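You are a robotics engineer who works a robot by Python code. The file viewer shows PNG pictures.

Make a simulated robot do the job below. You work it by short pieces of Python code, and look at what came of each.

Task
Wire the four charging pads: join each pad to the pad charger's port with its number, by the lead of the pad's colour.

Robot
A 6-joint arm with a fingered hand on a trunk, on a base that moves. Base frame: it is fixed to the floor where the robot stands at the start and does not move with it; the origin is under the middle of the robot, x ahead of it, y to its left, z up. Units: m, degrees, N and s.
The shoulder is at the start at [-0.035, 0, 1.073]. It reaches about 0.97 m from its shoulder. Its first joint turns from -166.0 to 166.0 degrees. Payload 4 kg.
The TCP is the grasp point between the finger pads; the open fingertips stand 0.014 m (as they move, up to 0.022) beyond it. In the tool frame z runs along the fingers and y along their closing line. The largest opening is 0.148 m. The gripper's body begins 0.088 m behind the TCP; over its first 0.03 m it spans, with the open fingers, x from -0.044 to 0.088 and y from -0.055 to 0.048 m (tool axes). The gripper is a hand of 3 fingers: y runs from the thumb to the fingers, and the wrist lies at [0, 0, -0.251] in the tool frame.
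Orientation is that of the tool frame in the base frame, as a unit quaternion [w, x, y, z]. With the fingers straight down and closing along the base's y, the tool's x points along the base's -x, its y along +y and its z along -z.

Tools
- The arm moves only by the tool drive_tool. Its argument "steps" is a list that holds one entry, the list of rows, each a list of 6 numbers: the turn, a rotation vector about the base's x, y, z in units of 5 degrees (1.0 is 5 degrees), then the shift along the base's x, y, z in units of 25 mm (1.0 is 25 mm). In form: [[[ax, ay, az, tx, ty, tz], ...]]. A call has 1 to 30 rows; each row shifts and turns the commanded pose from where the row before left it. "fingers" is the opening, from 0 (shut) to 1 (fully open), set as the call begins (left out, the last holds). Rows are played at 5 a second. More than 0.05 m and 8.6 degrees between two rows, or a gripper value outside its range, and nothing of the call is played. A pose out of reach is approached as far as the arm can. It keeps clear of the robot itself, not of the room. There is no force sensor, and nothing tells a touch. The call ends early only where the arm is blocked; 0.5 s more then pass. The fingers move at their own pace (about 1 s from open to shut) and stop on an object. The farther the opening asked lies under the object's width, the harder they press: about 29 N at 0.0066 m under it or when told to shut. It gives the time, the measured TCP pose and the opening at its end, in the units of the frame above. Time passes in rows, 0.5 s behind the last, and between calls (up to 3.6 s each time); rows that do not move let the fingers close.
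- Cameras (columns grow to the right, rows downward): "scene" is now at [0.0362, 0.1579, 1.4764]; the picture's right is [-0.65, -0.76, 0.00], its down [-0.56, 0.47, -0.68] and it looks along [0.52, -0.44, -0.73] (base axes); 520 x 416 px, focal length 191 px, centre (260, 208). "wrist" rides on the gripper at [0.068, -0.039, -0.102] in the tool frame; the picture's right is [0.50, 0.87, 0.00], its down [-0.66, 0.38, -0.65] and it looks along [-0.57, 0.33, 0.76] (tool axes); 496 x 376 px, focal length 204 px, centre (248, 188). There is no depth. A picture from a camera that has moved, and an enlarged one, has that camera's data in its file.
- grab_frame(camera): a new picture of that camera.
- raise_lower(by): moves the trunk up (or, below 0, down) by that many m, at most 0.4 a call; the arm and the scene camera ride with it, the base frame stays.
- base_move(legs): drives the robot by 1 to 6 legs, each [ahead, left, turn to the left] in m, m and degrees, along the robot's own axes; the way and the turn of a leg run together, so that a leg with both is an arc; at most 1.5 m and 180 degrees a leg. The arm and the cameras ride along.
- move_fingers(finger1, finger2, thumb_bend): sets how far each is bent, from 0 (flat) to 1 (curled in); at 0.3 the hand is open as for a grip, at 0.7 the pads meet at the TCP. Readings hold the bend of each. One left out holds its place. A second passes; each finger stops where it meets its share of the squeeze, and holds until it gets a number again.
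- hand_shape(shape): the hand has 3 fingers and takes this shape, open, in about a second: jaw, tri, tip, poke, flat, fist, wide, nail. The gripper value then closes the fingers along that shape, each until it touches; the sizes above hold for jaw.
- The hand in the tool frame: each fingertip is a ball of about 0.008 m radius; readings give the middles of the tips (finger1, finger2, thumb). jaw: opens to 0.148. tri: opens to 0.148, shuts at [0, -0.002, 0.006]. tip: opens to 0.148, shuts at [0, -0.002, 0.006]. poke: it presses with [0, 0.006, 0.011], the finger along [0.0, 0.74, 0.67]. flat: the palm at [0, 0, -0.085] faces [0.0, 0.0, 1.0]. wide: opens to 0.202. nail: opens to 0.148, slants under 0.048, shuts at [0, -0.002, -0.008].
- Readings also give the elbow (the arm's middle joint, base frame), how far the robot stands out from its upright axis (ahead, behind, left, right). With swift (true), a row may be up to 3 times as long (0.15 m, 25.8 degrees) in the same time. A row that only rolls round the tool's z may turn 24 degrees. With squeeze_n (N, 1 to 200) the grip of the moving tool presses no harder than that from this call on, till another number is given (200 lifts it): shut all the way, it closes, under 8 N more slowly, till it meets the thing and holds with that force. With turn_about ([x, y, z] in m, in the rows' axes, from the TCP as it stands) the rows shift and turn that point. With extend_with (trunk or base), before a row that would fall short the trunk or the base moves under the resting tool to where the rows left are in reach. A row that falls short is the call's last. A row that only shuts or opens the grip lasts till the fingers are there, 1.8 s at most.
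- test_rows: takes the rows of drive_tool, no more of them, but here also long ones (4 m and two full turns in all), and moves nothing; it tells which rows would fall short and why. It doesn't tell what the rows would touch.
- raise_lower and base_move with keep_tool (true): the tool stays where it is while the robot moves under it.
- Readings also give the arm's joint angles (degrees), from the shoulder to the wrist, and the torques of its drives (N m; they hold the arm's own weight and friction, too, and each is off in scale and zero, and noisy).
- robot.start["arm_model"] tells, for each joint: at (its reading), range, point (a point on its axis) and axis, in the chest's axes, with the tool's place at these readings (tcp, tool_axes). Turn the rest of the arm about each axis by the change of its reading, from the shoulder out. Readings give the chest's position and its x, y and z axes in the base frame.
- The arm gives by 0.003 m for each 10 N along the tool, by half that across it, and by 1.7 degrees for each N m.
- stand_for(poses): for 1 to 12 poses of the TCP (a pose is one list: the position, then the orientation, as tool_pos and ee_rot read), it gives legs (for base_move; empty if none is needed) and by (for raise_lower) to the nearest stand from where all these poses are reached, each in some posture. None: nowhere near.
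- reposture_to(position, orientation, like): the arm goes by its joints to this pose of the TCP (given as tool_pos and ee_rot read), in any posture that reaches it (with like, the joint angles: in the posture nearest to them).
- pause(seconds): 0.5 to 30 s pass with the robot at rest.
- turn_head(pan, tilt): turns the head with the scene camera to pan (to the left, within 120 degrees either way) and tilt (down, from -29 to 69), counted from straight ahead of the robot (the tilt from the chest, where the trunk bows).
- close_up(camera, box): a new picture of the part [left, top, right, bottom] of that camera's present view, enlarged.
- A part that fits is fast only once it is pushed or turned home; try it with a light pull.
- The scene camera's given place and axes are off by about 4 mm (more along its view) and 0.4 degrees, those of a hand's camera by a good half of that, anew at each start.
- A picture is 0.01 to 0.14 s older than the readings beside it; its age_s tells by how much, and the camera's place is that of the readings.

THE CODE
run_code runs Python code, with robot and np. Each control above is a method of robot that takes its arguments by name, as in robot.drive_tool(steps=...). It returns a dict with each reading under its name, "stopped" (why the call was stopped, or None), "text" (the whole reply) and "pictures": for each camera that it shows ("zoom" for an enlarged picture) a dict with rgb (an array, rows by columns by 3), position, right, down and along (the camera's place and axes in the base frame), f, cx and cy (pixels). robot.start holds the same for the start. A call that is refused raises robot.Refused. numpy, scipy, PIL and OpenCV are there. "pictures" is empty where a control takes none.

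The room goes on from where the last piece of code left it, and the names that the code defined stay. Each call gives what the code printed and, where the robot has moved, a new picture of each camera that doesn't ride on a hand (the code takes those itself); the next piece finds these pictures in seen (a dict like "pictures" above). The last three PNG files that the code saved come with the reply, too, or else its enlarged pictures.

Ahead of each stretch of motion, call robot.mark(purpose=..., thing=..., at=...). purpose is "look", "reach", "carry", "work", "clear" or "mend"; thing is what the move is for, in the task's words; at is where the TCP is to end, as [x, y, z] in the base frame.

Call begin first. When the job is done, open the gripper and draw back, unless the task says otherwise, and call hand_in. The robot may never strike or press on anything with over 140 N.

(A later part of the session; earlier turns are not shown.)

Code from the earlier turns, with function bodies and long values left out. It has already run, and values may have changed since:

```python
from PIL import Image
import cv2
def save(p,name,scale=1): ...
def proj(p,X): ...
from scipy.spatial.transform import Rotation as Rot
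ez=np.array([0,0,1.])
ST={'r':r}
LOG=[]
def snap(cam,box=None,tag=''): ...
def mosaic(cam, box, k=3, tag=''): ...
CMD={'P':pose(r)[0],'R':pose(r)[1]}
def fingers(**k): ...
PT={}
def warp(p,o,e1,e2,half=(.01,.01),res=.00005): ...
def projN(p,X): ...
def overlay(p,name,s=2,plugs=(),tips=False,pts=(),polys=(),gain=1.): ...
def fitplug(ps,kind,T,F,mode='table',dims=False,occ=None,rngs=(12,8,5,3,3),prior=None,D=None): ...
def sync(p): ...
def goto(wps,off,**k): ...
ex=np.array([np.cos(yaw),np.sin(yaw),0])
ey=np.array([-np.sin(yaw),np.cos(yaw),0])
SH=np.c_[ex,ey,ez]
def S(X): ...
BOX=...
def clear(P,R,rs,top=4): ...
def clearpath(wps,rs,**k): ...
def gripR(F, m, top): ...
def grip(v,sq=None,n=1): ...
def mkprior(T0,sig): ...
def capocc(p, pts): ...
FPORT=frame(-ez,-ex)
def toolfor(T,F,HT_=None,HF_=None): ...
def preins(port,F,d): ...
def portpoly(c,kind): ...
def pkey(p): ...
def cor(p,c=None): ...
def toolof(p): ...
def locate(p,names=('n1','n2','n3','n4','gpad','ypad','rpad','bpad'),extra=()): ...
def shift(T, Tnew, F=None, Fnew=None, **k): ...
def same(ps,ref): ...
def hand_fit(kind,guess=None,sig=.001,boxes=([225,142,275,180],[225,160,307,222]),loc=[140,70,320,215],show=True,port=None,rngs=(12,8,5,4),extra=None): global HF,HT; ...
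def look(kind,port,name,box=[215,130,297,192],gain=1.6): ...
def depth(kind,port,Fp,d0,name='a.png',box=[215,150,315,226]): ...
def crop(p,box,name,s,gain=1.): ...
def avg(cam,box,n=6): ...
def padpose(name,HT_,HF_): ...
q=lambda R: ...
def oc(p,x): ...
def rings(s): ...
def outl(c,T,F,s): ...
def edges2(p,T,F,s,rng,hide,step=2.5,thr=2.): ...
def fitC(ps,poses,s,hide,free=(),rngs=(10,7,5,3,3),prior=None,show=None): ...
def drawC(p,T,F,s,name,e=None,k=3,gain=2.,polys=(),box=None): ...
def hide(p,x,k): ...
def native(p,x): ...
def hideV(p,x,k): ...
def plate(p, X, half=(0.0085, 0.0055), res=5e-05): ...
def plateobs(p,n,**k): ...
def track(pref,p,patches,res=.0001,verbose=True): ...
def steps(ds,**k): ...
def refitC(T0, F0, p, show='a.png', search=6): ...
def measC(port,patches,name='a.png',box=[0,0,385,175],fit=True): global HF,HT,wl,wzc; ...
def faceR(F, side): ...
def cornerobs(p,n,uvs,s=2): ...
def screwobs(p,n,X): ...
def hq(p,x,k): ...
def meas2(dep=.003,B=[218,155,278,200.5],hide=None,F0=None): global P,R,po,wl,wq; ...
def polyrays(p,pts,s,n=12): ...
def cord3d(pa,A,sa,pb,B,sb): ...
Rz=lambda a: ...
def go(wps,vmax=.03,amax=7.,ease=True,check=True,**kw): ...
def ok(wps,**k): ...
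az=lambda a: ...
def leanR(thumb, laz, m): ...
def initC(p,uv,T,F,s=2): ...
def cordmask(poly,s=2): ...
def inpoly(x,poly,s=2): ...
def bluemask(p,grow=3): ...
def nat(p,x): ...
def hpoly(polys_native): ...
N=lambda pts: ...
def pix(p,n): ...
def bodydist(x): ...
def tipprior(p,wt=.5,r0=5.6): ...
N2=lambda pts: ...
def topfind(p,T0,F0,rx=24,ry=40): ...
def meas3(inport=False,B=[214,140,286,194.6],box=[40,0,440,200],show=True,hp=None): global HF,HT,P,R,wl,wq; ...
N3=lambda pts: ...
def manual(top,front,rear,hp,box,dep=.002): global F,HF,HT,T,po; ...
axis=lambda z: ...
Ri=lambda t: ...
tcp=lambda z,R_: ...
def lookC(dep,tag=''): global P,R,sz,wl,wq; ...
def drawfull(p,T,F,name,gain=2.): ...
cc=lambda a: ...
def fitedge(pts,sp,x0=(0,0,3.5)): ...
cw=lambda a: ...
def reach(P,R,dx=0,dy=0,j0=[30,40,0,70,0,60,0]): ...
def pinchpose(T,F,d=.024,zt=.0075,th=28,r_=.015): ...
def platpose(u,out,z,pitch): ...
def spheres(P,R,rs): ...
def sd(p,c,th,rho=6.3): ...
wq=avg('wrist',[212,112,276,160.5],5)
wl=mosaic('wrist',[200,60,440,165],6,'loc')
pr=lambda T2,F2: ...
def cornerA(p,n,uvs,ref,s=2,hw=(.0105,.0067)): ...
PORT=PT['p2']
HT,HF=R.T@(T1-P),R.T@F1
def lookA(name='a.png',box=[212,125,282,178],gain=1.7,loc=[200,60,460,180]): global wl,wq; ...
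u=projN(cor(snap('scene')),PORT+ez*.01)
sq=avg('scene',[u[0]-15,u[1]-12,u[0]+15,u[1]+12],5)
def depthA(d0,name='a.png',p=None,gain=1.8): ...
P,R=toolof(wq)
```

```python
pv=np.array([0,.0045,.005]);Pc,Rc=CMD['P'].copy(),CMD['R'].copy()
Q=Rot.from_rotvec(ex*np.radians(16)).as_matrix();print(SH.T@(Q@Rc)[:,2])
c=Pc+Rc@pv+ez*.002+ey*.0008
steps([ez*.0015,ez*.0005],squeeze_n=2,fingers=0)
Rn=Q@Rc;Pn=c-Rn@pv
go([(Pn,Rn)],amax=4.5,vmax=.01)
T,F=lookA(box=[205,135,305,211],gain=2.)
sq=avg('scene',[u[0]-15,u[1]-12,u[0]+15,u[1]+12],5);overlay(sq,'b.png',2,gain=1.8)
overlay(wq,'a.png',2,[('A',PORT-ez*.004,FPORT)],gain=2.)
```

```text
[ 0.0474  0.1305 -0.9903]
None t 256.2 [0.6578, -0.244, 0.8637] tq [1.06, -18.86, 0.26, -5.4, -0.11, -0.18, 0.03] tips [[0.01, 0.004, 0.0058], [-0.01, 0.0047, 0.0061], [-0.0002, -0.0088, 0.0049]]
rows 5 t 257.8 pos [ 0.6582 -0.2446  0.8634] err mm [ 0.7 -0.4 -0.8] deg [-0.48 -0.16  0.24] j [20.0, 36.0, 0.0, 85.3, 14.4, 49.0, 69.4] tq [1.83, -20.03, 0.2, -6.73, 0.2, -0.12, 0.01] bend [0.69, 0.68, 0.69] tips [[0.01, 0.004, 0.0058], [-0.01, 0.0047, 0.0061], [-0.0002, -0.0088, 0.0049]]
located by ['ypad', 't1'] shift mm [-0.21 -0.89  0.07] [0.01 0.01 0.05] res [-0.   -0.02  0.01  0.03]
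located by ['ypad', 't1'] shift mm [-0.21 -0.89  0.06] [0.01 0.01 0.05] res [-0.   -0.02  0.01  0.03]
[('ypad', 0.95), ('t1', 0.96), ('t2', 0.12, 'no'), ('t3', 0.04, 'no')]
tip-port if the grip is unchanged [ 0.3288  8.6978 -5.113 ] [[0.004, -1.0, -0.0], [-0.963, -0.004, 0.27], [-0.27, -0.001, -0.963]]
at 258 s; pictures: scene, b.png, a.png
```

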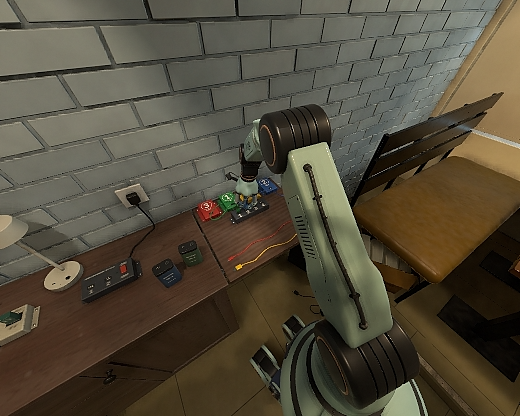

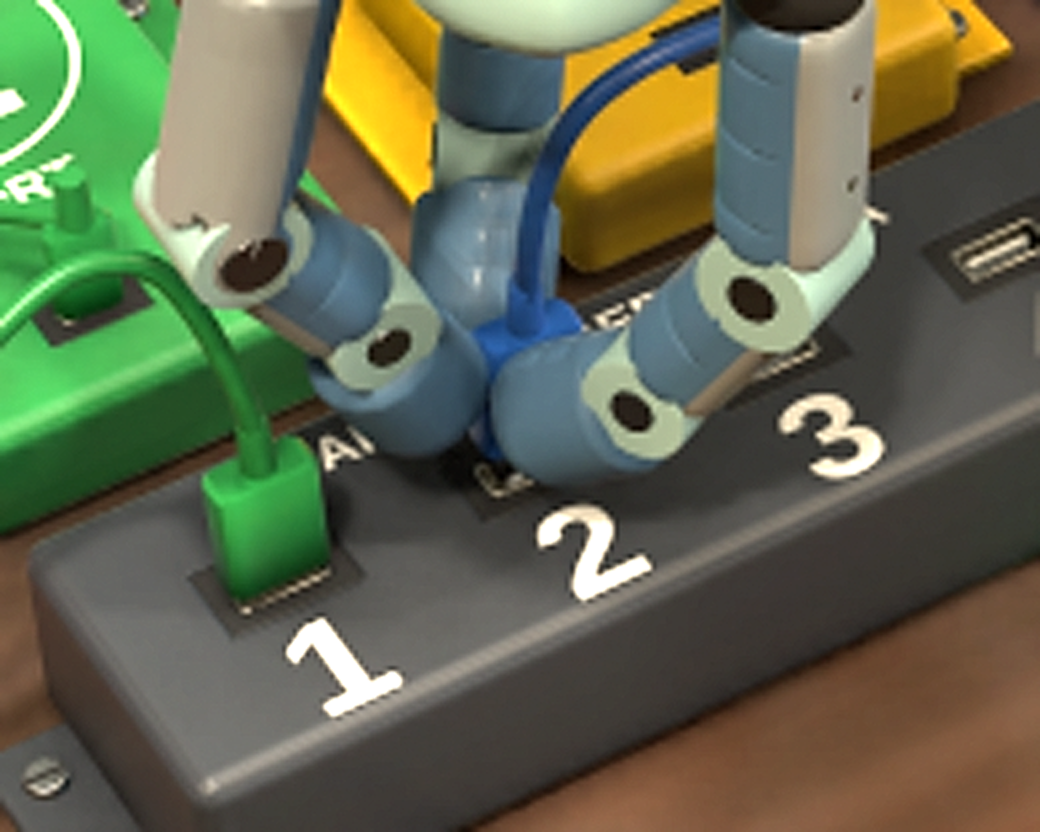

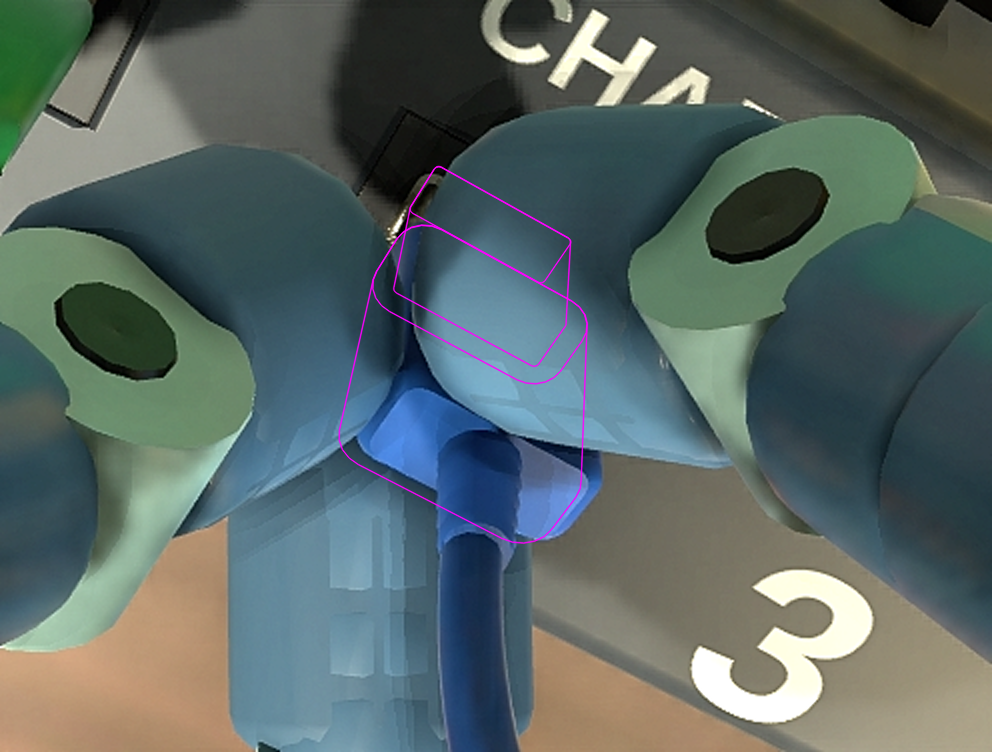

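```python
steps([ey*.0006,ey*.0006-ez*.001,-ez*.002,-ez*.002,-ez*.002],squeeze_n=12,fingers=0)
T,F=lookA(box=[205,135,305,211],gain=2.)
sq=avg('scene',[u[0]-15,u[1]-12,u[0]+15,u[1]+12],5);overlay(sq,'b.png',2,gain=1.8)
overlay(wq,'a.png',2,[('A',PORT-ez*.007,FPORT)],gain=2.)
```

```text
None t 259.0 [0.6572, -0.2436, 0.8608] tq [1.82, -15.7, 0.32, -4.63, -0.03, -0.34, -0.02] tips [[0.0087, 0.0032, 0.005], [-0.0087, 0.0033, 0.0044], [0.0002, -0.0067, 0.0034]]
located by ['ypad', 't1'] shift mm [-0.43 -0.89  0.34] [0.02 0.01 0.07] res [-0.   -0.03  0.01  0.05]
located by ['ypad', 't1'] shift mm [-0.43 -0.89  0.35] [0.02 0.01 0.07] res [-0.   -0.03  0.01  0.04]
[('ypad', 0.96), ('t1', 0.95), ('t2', 0.09, 'no'), ('t3', 0.07, 'no')]
tip-port if the grip is unchanged [ 0.1579  9.6754 -8.2948] [[0.002, -1.0, -0.004], [-0.962, -0.003, 0.274], [-0.274, 0.004, -0.962]]
at 259 s; pictures: scene, b.png, a.png
```

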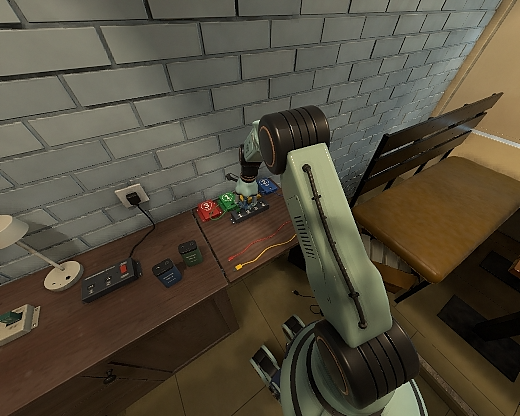

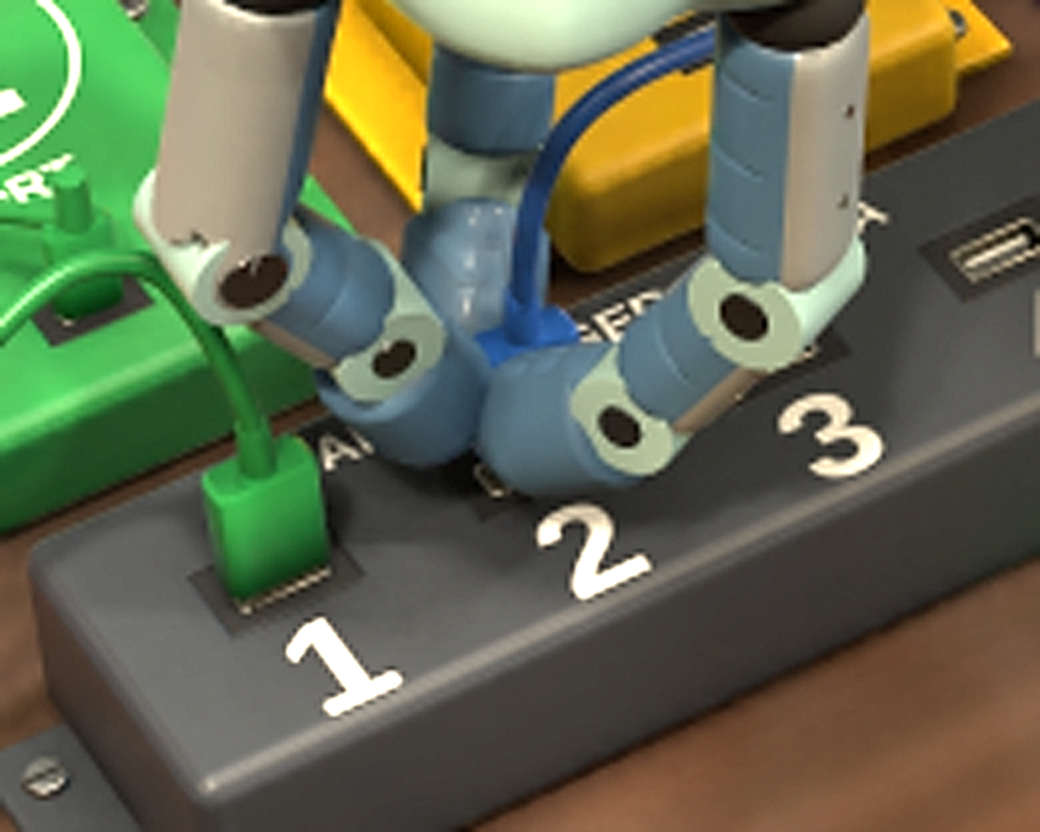

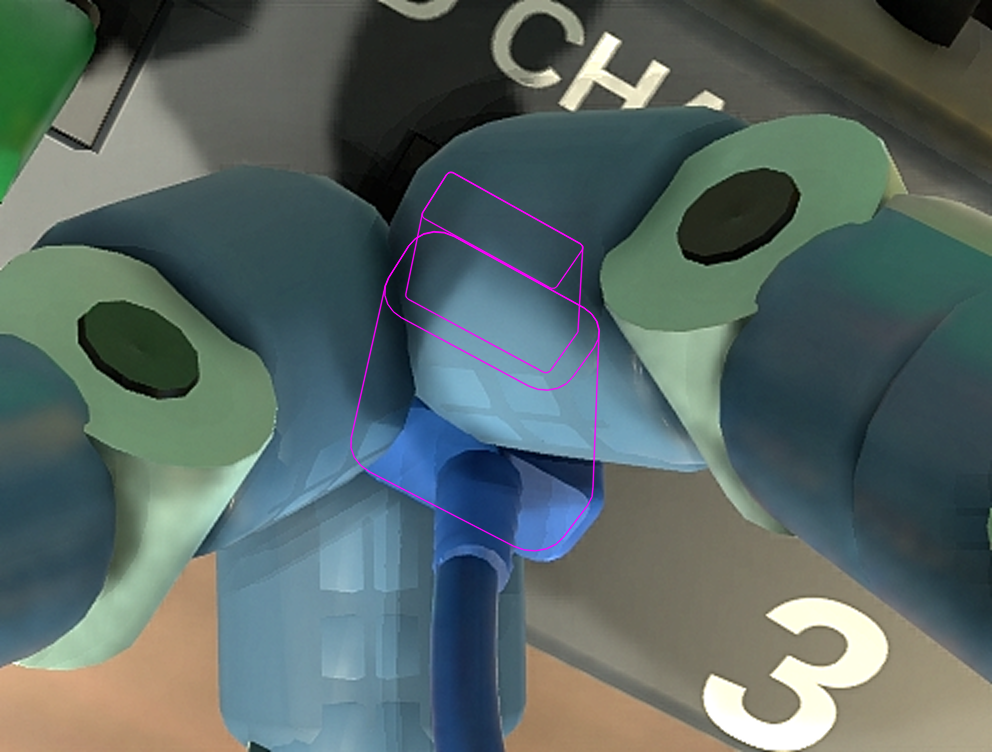

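```python
steps([ey*.0003-ez*.002,-ez*.002,-ez*.002],squeeze_n=14,fingers=0)
T,F=lookA(box=[205,135,305,211],gain=2.)
sq=avg('scene',[u[0]-15,u[1]-12,u[0]+15,u[1]+12],5);overlay(sq,'b.png',2,gain=1.8)
overlay(wq,'a.png',2,[('A',PORT-ez*.0105,FPORT)],gain=2.)
```

```text
None t 260.1 [0.658, -0.2455, 0.8556] tq [2.71, -14.55, 0.24, -3.76, -0.28, -0.44, -0.05] tips [[0.0087, 0.0024, 0.0057], [-0.0087, 0.0033, 0.0044], [0.0002, -0.0067, 0.0034]]
located by ['ypad', 't1'] shift mm [-0.69 -0.64  0.8 ] [0.02 0.02 0.08] res [-0.   -0.04  0.    0.05]
located by ['ypad', 't1'] shift mm [-0.7  -0.65  0.8 ] [0.02 0.02 0.08] res [-0.   -0.03  0.    0.05]
[('ypad', 0.96), ('t1', 0.83), ('t2', 0.06, 'no')]
tip-port if the grip is unchanged [  0.2937  10.0824 -13.1188] [[0.004, -1.0, -0.002], [-0.962, -0.004, 0.273], [-0.273, 0.001, -0.962]]
at 260 s; pictures: scene, b.png, a.png
```

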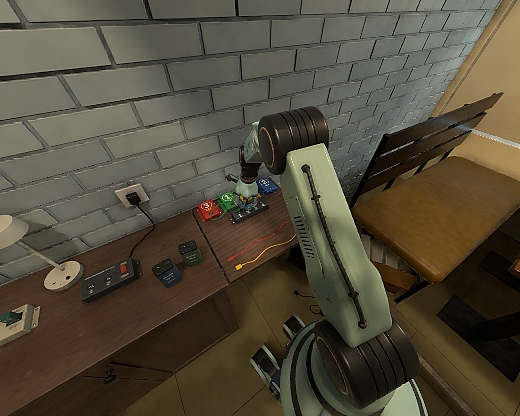

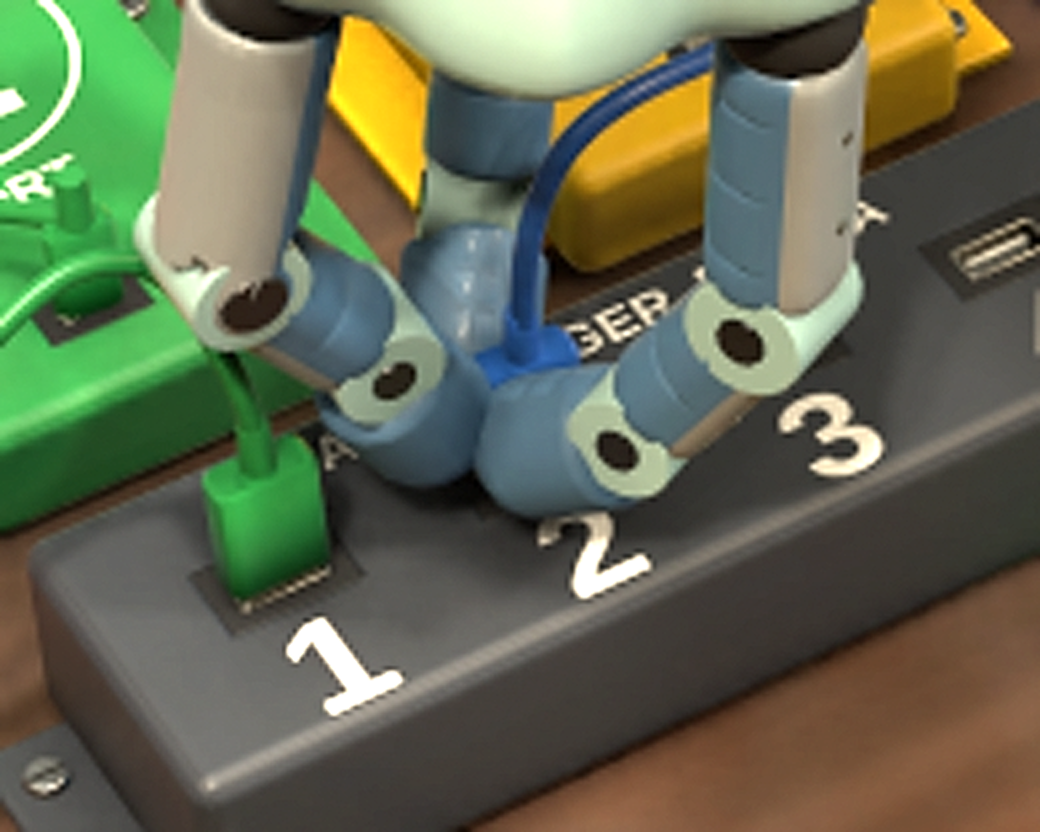

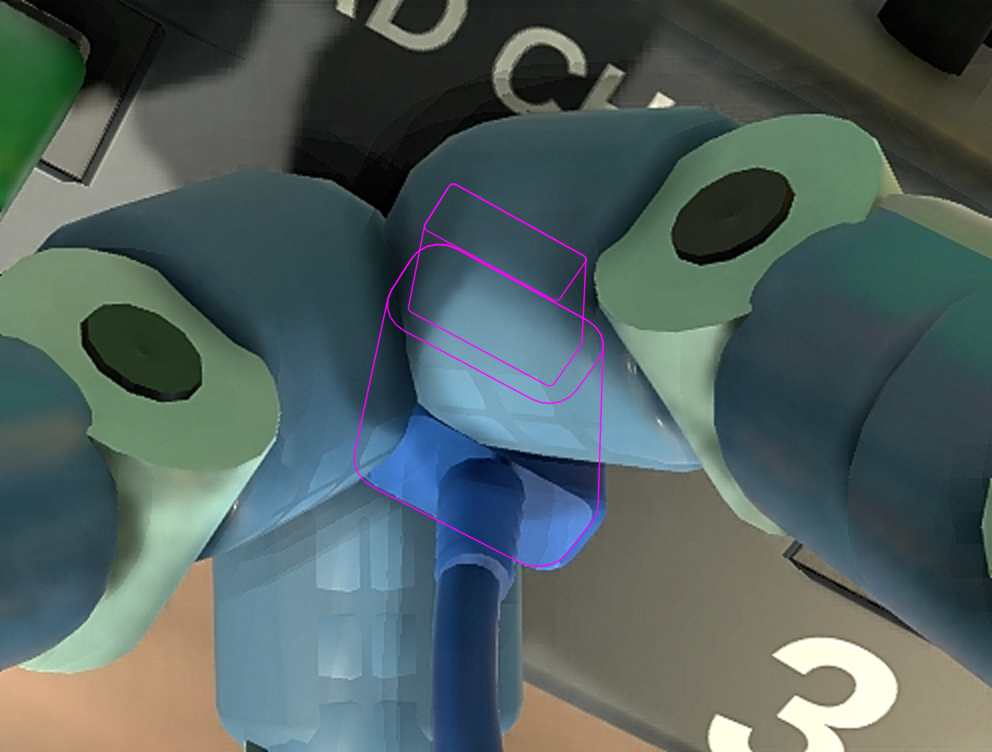

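```python
steps([-ez*.002,-ez*.002])
T,F=lookA(box=[205,135,305,211],gain=2.)
overlay(wq,'a.png',2,[('A',PORT-ez*.0105,FPORT)],gain=2.)
```

```text
None t 261.0 [0.6563, -0.2435, 0.8528] tq [2.57, -13.03, 0.06, -2.24, -0.41, -0.1, -0.06] tips [[0.0087, 0.0024, 0.0057], [-0.009, 0.0012, 0.0037], [0.0002, -0.0067, 0.0034]]
located by ['ypad', 't1'] shift mm [-0.99 -0.68  0.42] [0.01 0.02 0.04] res [-0.   -0.02  0.    0.03]
located by ['ypad', 't1'] shift mm [-1.   -0.69  0.42] [0.01 0.02 0.04] res [-0.   -0.02  0.    0.03]
[('ypad', 0.96), ('t1', 0.7), ('t2', 0.1, 'no')]
tip-port if the grip is unchanged [  0.3597  10.4541 -15.9725] [[0.003, -1.0, -0.002], [-0.962, -0.004, 0.273], [-0.273, 0.001, -0.962]]
at 261 s; pictures: scene, a.png
```

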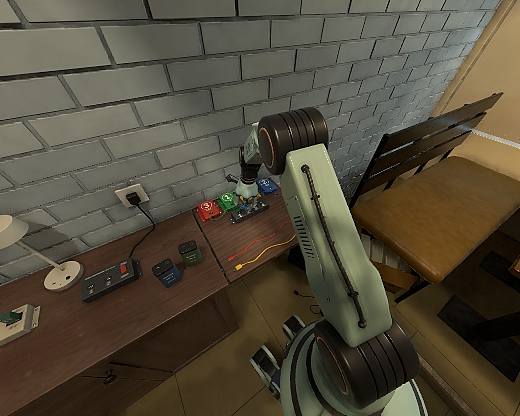

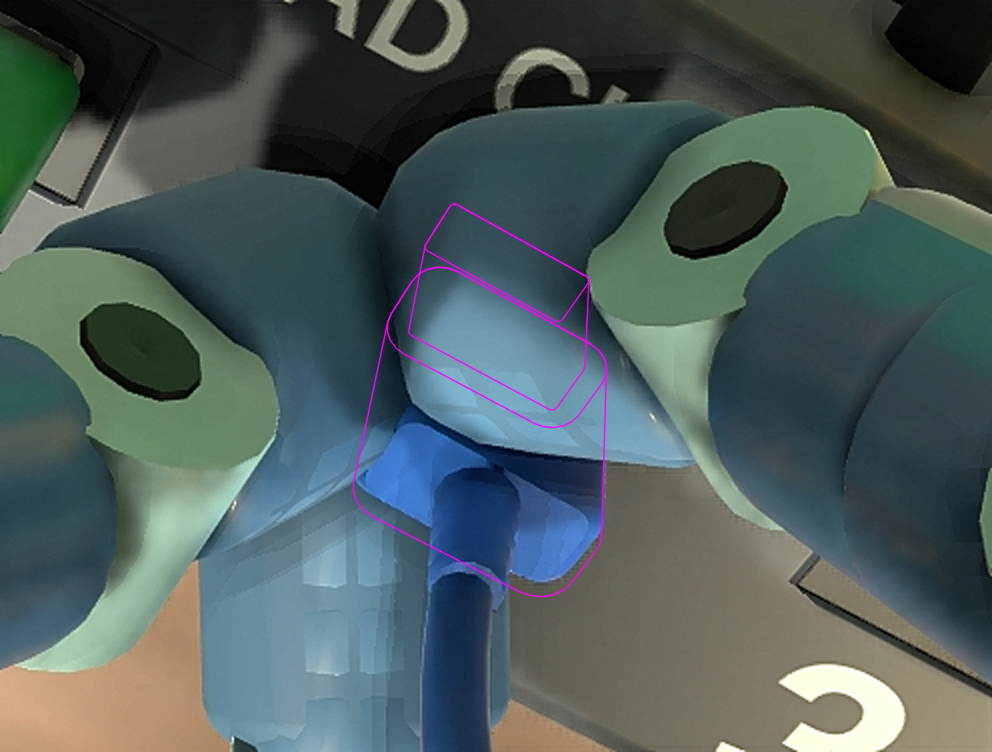

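```python
robot.mark(purpose="clear",thing="blue lead, large plug",at=[float(x) for x in CMD['P']+ez*.03])
steps([ez*.0035-ey*.0006,ez*.003-ey*.0004],squeeze_n=8,fingers=0)
steps([ez*.001,ez*.004,ez*.008,ez*.008],fingers=.14)
T,F=lookA(box=[205,105,305,181],gain=2.)
sq=avg('scene',[u[0]-15,u[1]-12,u[0]+15,u[1]+12],5);overlay(sq,'b.png',2,gain=1.8)
overlay(wq,'a.png',2,[('A',PORT-ez*.0105,FPORT)],gain=2.)
```

```text
None t 261.9 [0.6586, -0.2429, 0.8541] tq [3.47, -19.58, 0.16, -6.4, -0.27, -0.45, -0.05] tips [[0.0087, 0.0024, 0.0057], [-0.0088, 0.0016, 0.0048], [0.0002, -0.0067, 0.0034]]
None t 263.1 [0.6569, -0.2442, 0.8733] tq [1.66, -20.88, 0.06, -6.63, 0.08, -0.04, 0.04] tips [[0.0153, 0.0085, 0.0058], [-0.016, 0.0086, 0.0061], [-0.0002, -0.0185, 0.0064]]
located by ['ypad', 't1'] shift mm [-0.78 -1.48  0.97] [-0.01  0.01  0.04] res [ 0.   -0.01  0.    0.02]
located by ['ypad', 't1'] shift mm [-0.78 -1.47  0.99] [-0.01  0.01  0.03] res [ 0.   -0.01  0.    0.02]
[('ypad', 0.94), ('t1', 0.97), ('t2', 0.19, 'no'), ('t3', 0.09, 'no')]
tip-port if the grip is unchanged [-0.2449  9.1635  5.607 ] [[0.003, -1.0, -0.006], [-0.962, -0.004, 0.274], [-0.274, 0.005, -0.962]]
at 263 s; pictures: scene, b.png, a.png
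```

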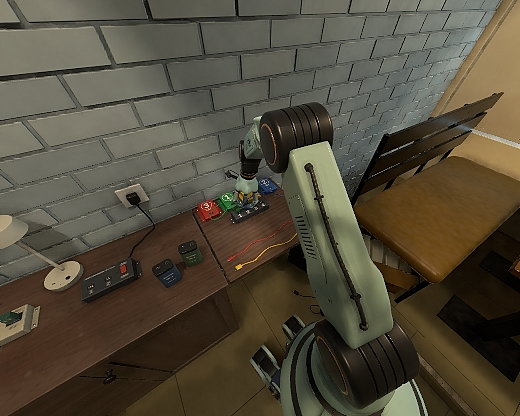

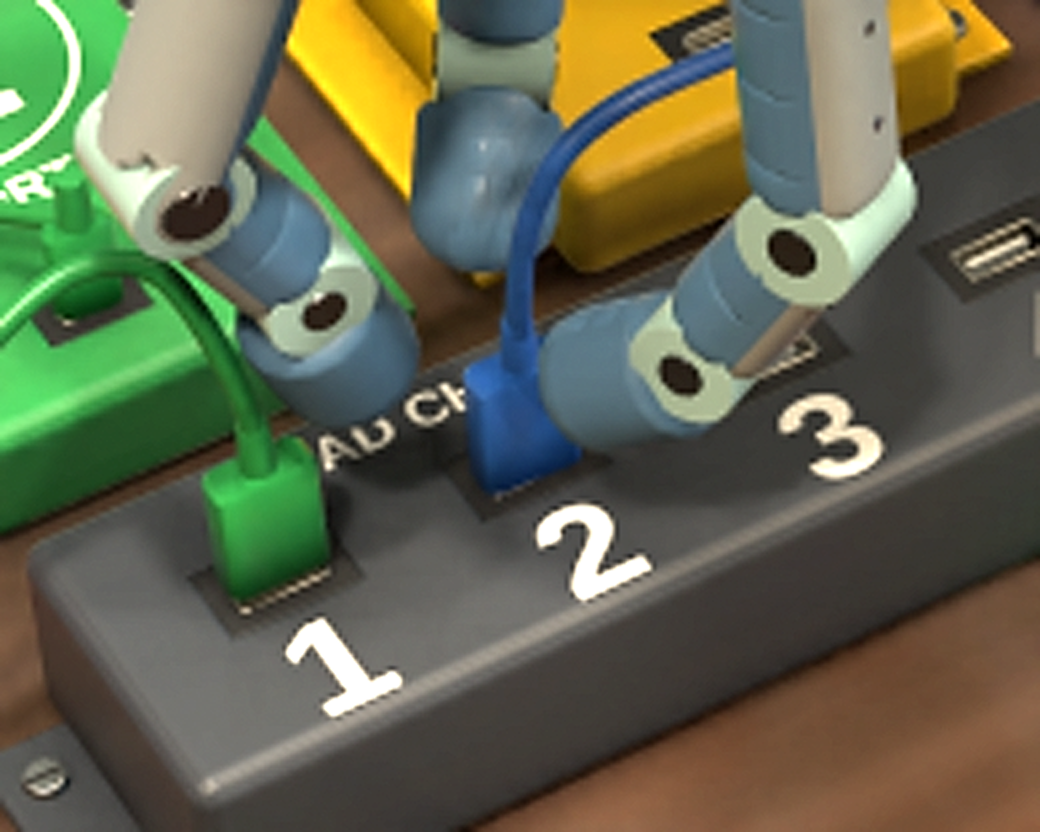

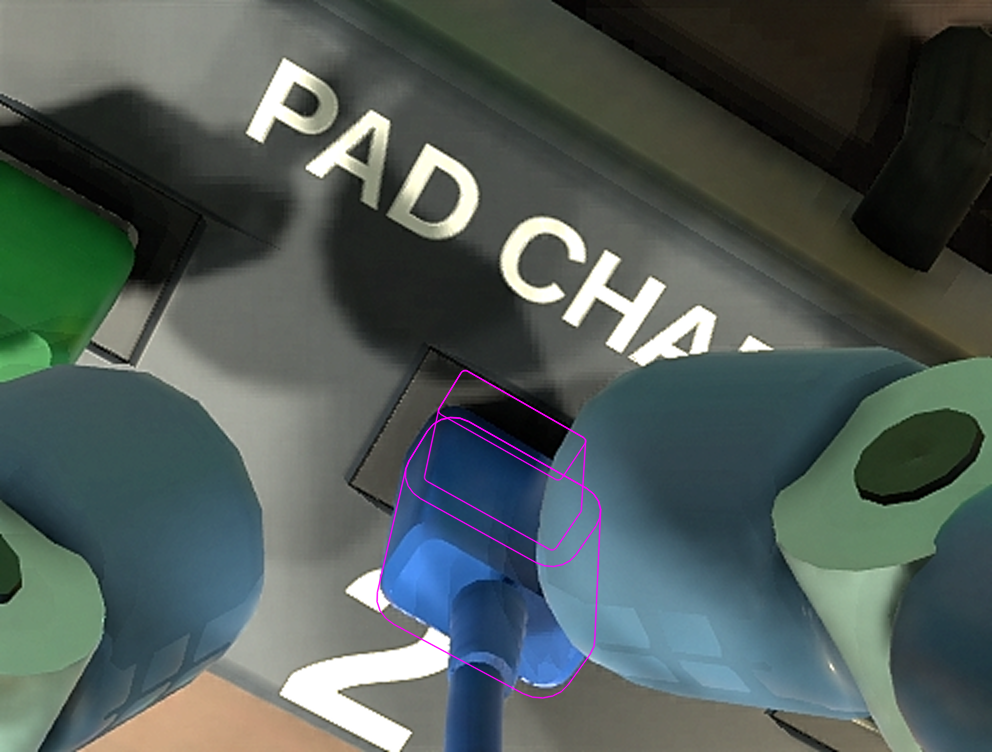

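```python
T,F=depthA(.012,'a.png')
wg=avg('wrist',[170,110,240,163],4);same([wg],wl)
PORT=PT['p1'];Tg,Fg=depthA(.0105,'b.png',p=wg);PORT=PT['p2']
w=snap('wrist');overlay(w,'c.png',2,gain=1.3)
```

```text
fit [ 0.656  -0.2489  0.8287] a [-0.0866 -0.0136 -0.9962] n [-0.9838  0.1587  0.0833] med res 0.04 n 353 
depth mm 7.781475089965739 tip in hand [-1.5219 10.0438 45.3248] a [-0.084  -0.025  -0.9962] n [-0.9962  0.0262  0.0833]
fit [ 0.6615 -0.2099  0.8286] a [-0.043  -0.0154 -0.999 ] n [-0.9909  0.1283  0.0407] med res 0.04 n 384 
depth mm 7.811344595088809 tip in hand [ -1.967  -28.9973  50.4524] a [-0.0406 -0.021  -0.999 ] n [-0.9992 -0.0049  0.0407]
at 263 s; pictures: a.png, b.png, c.png
```

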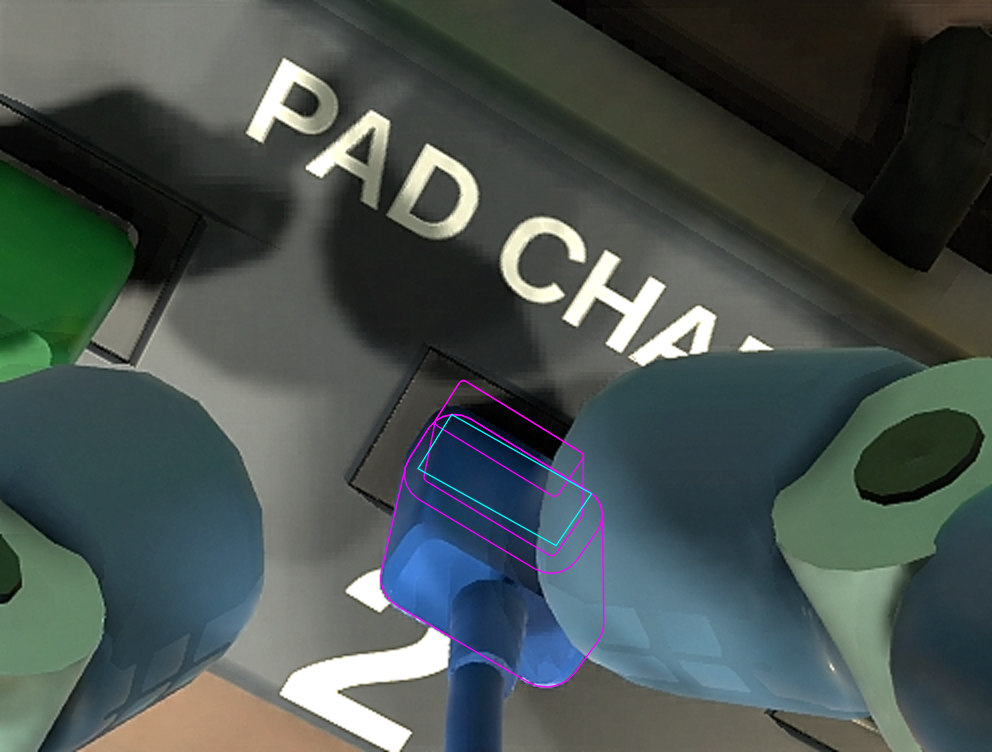

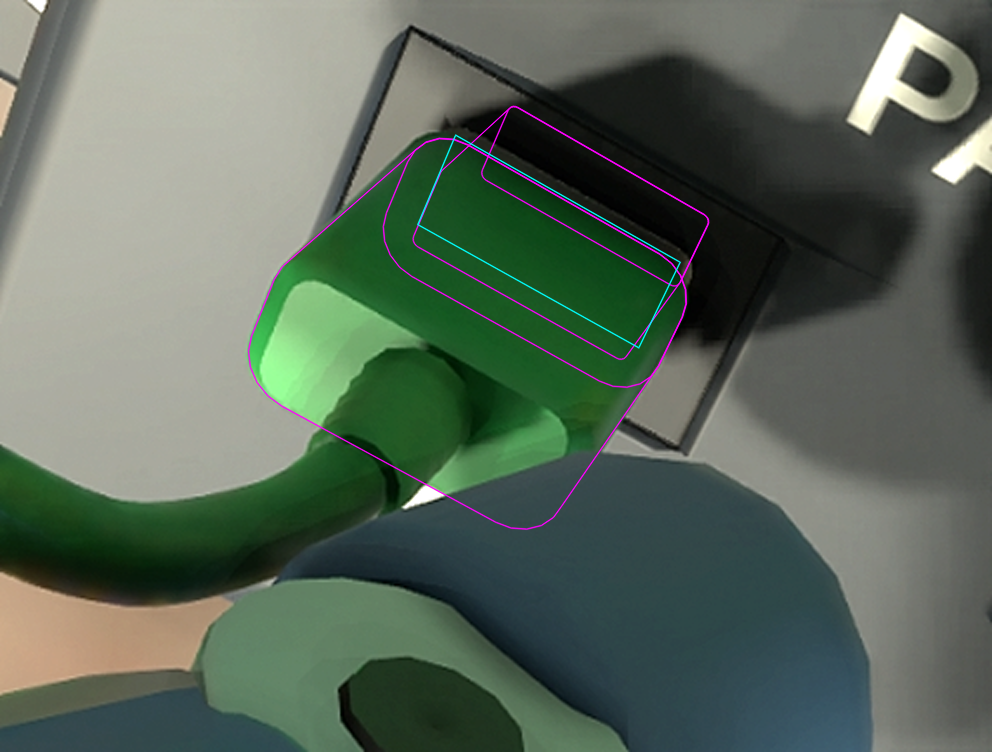

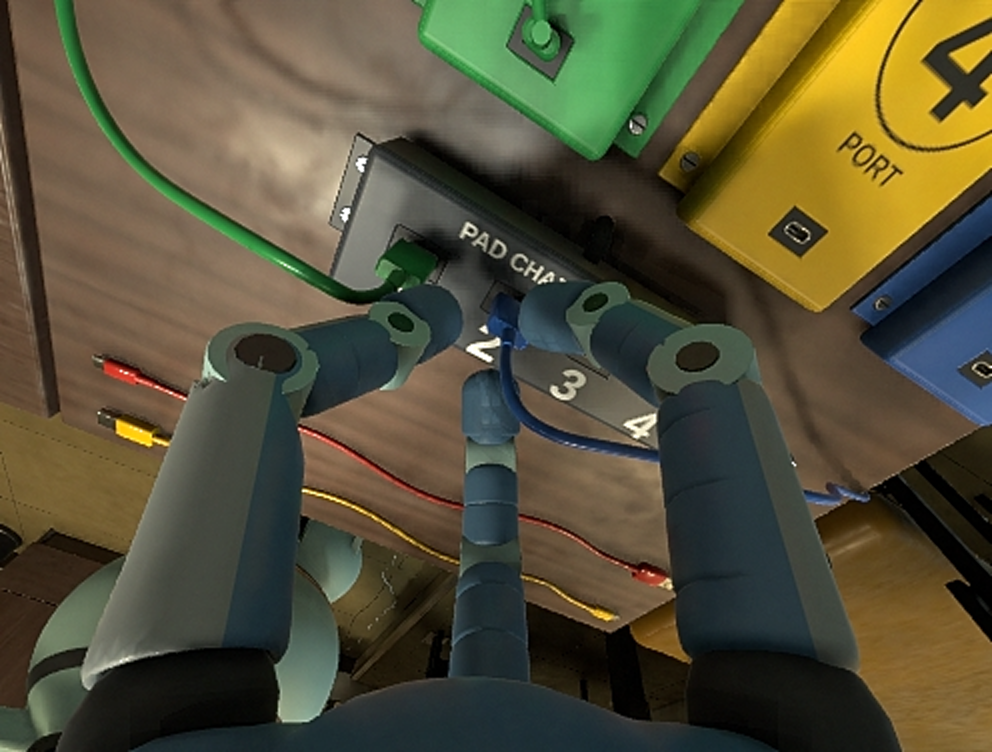

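```python
sm=avg('scene',[226,198,266,230],8);locate(sm,names=('n1','n2','n3','n4'))
def face(p,port,du,gain):
    im=warp(p,port+ex*du+ez*.011,-ey,-ez,(.013,.017),.00005);im=np.clip(im*gain,0,255).astype(np.uint8).copy()
    for h in (0,.0022,.0203,.0221):
        y=int((.011+.017-h)/.00005);cv2.line(im,(0,y),(60,y),(255,0,255),1);cv2.line(im,(460,y),(520,y),(255,0,255),1)
    return im
wg2=avg('wrist',[180,110,230,148],6);wb2=avg('wrist',[235,138,285,176],6);same([wg2,wb2],wl)
Image.fromarray(np.hstack([face(sm,PT['p1'],-.00375,2.2),face(sm,PT['p2'],-.00375,2.2)])).save('a.png')
Image.fromarray(np.hstack([face(wg2,PT['p1'],.00375,3.),face(wb2,PT['p2'],.00375,3.)])).save('b.png')
```

```text
located by ['n1', 'n2', 'n3'] shift mm [ 0.3  -0.05 -0.13] [ 0.01 -0.01 -0.  ] res [-0.01 -0.    0.04 -0.02 -0.03  0.03]
at 263 s; pictures: a.png, b.png
```

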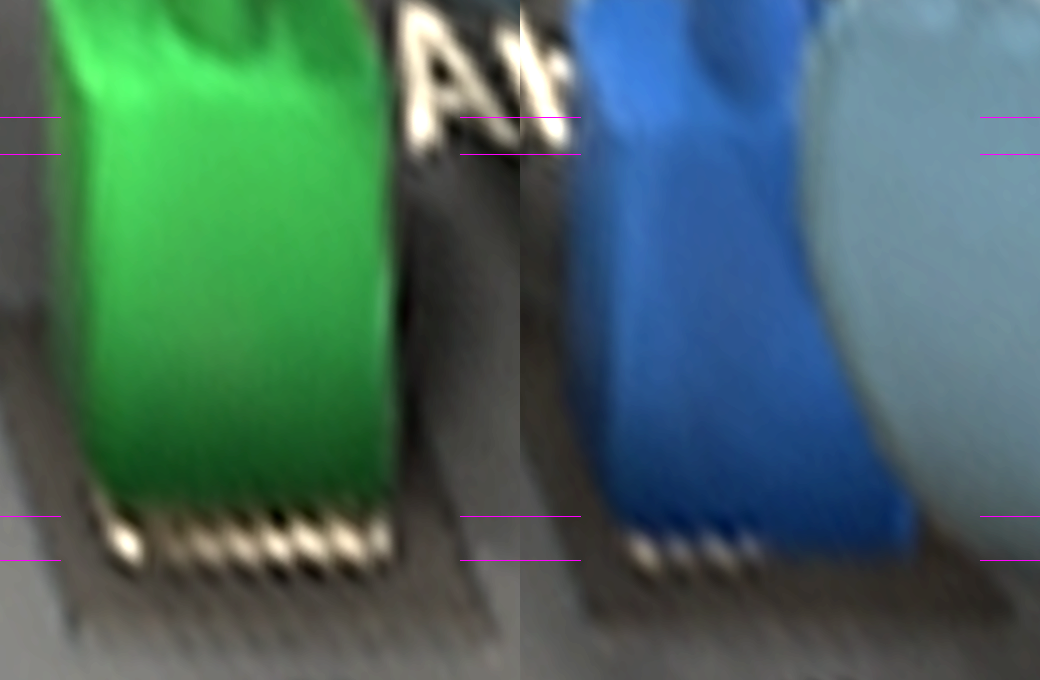

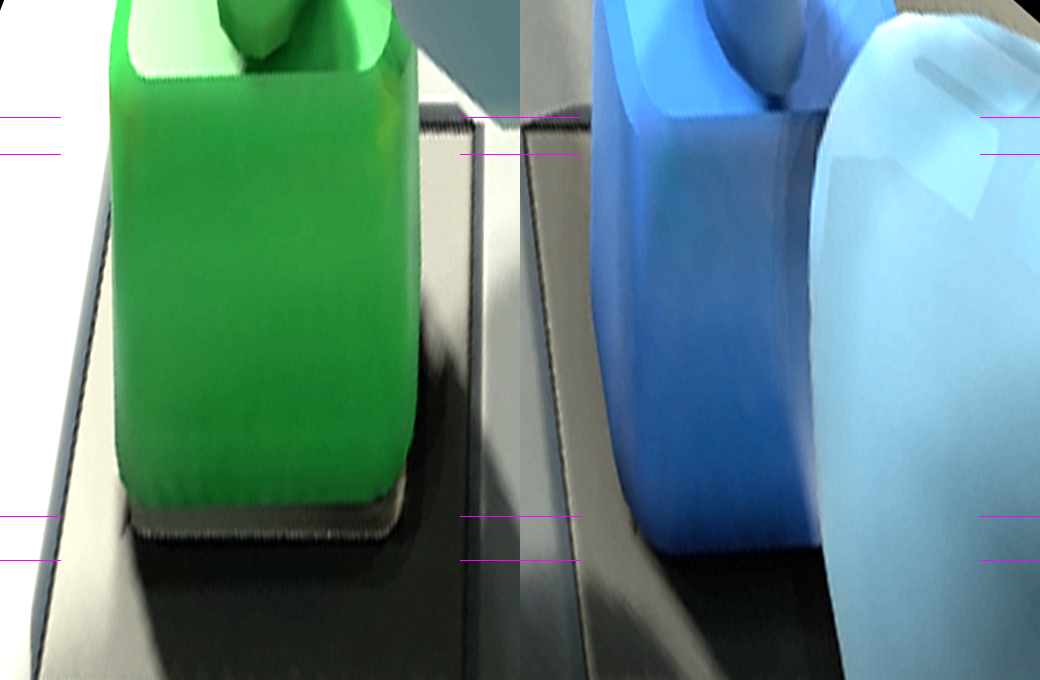

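```python
off=sync(wl)
v2=S(PT['p2'])[1];BOX['bA']=([.680,v2-.0076,.836],[.688,v2+.0076,.857]);BOX['bAr']=([.681,v2-.003,.857],[.687,v2+.003,.867])
Rg=leanR(150,90,9);G=PT['p1']+ez*.0165;Pg=G-Rg@[.0026,-.0015,.006]
gsave={k:BOX.pop(k) for k in ('gA','gAr')}
print(clear(Pg,Rg,[.0175]*3,3),clear(Pg-ez*.005,Rg,[.0105]*3,3))
P,R=toolof(wl)
wps=[(P+ez*.035+ey*.003,leanR(100,270,5)),(Pg+ez*.066-ey*.008,leanR(135,90,4)),(Pg+ez*.04+ey*.001,Rg),(Pg+ez*.016,Rg)]
BOX.update(gsave)
print(clearpath([(P_+off[0],off[1]@R_) for P_,R_ in wps],[.0185]*3,vmax=.018))
robot.mark(purpose="mend",thing="green lead, large plug in charger port 1",at=[float(x) for x in Pg])
goto(wps,off,vmax=.018,amax=7.4,fingers=.13)
for i in range(3): snap('wrist');LOG.pop()
w=snap('wrist');overlay(w,'a.png',2,[('A',PT['p1']-ez*.010,FPORT)],tips=True,gain=1.3)
sq=avg('scene',[u[0]-24,u[1]-20,u[0]+16,u[1]+12],4);overlay(sq,'b.png',2,gain=1.8)
```

```text
[(np.float64(0.9), 'dj1', 'bAr'), (np.float64(1.5), 'cap1', 'bAr'), (np.float64(2.1), 'cap1', 'bA')] [(np.float64(1.6), 'dj1', 'bAr'), (np.float64(4.3), 'cap1', 'bA'), (np.float64(4.8), 'tip0', 'charger')]
[(np.float64(4.5), 'cap2', 'gAr', 0), (np.float64(6.6), 'tip2', 'gAr', 11), (np.float64(8.4), 'tip2', 'gAr', 10)]
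rows 11 t 265.8 pos [ 0.6629 -0.2104  0.8749] err mm [ 0.5 -0.1 -0.2] deg [-0.08 -0.28 -0.  ] j [9.4, 34.5, 0.0, 85.3, -9.5, 50.2, 34.8] tq [2.17, -19.6, 0.35, -4.91, -0.19, 0.48, 0.03] bend [0.63, 0.65, 0.65] tips [[0.0172, 0.0098, 0.0069], [-0.0148, 0.0091, 0.006], [-0.0002, -0.0185, 0.0064]]
at 266 s; pictures: scene, a.png, b.png
```

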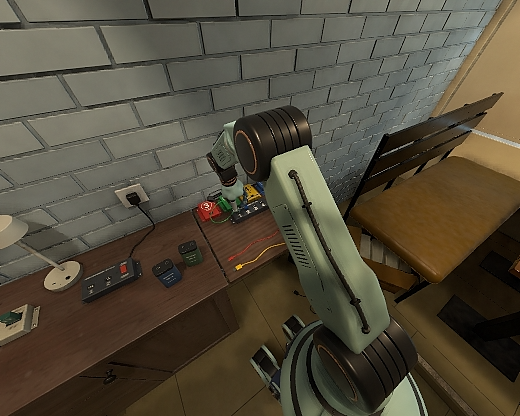

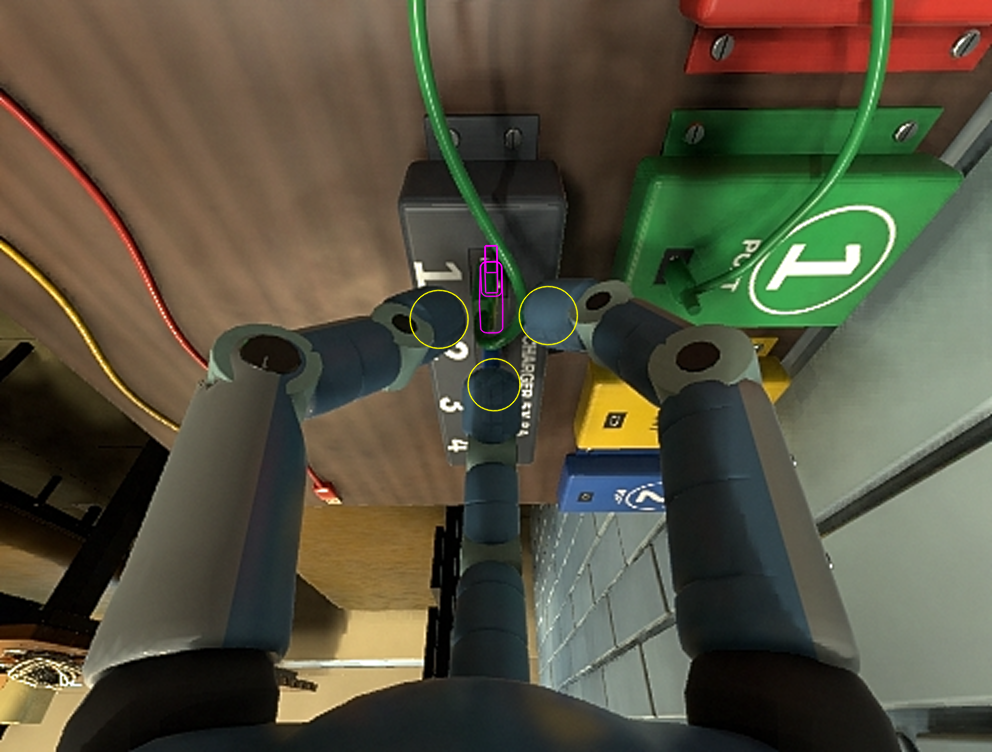

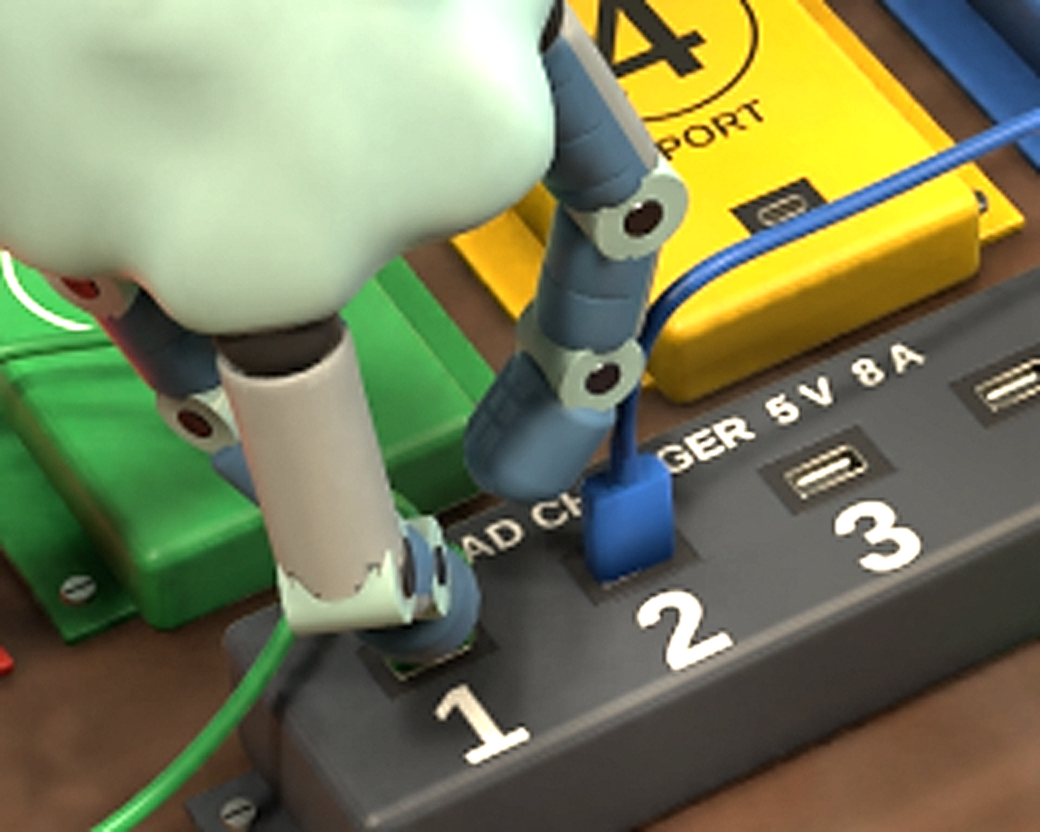

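```python
wq=avg('wrist',[200,105,310,188],5);overlay(wq,'a.png',2,[('A',PT['p1']-ez*.010,FPORT)],tips=True,gain=2.)
sq=mosaic('scene',[180,170,300,260],6);save(sq,'b.png',1.4)
```

```text
at 266 s; pictures: a.png, b.png
```

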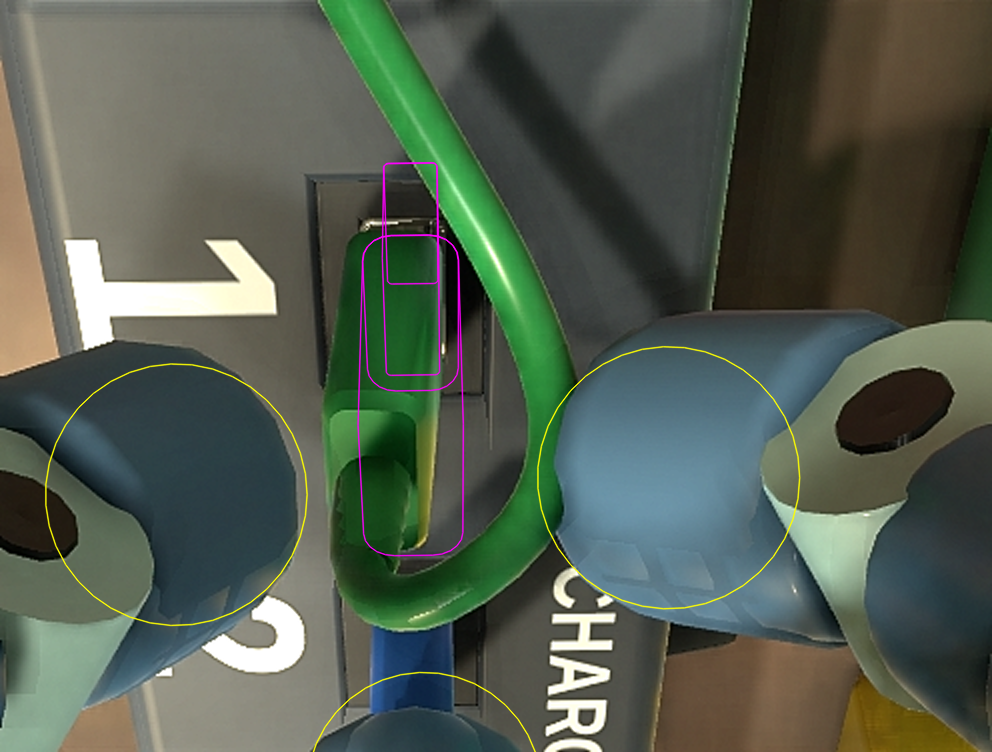

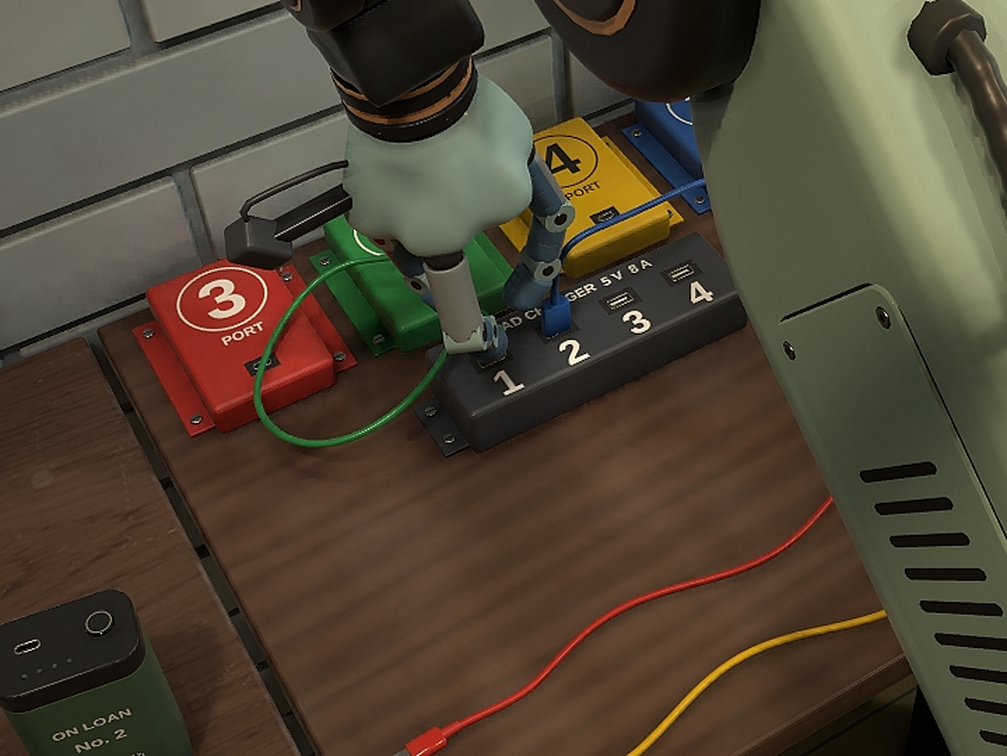

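```python
fingers(finger1=.56)
print(ST['r']['joint torques'])
for i in range(3): snap('wrist');LOG.pop()
wq=avg('wrist',[180,90,330,204],3);overlay(wq,'a.png',2,[('A',PT['p1']-ez*.010,FPORT)],tips=True,gain=2.)
```

```text
None t 267.0 pos [0.6621, -0.2113, 0.8751] bend [0.57, 0.65, 0.65] tips [[0.0284, 0.0154, 0.0063], [-0.0148, 0.0091, 0.006], [-0.0002, -0.0185, 0.0064]]
[1.08, -20.07, 0.15, -6.53, -0.14, -0.05, 0.09]
at 267 s; pictures: scene, a.png
```

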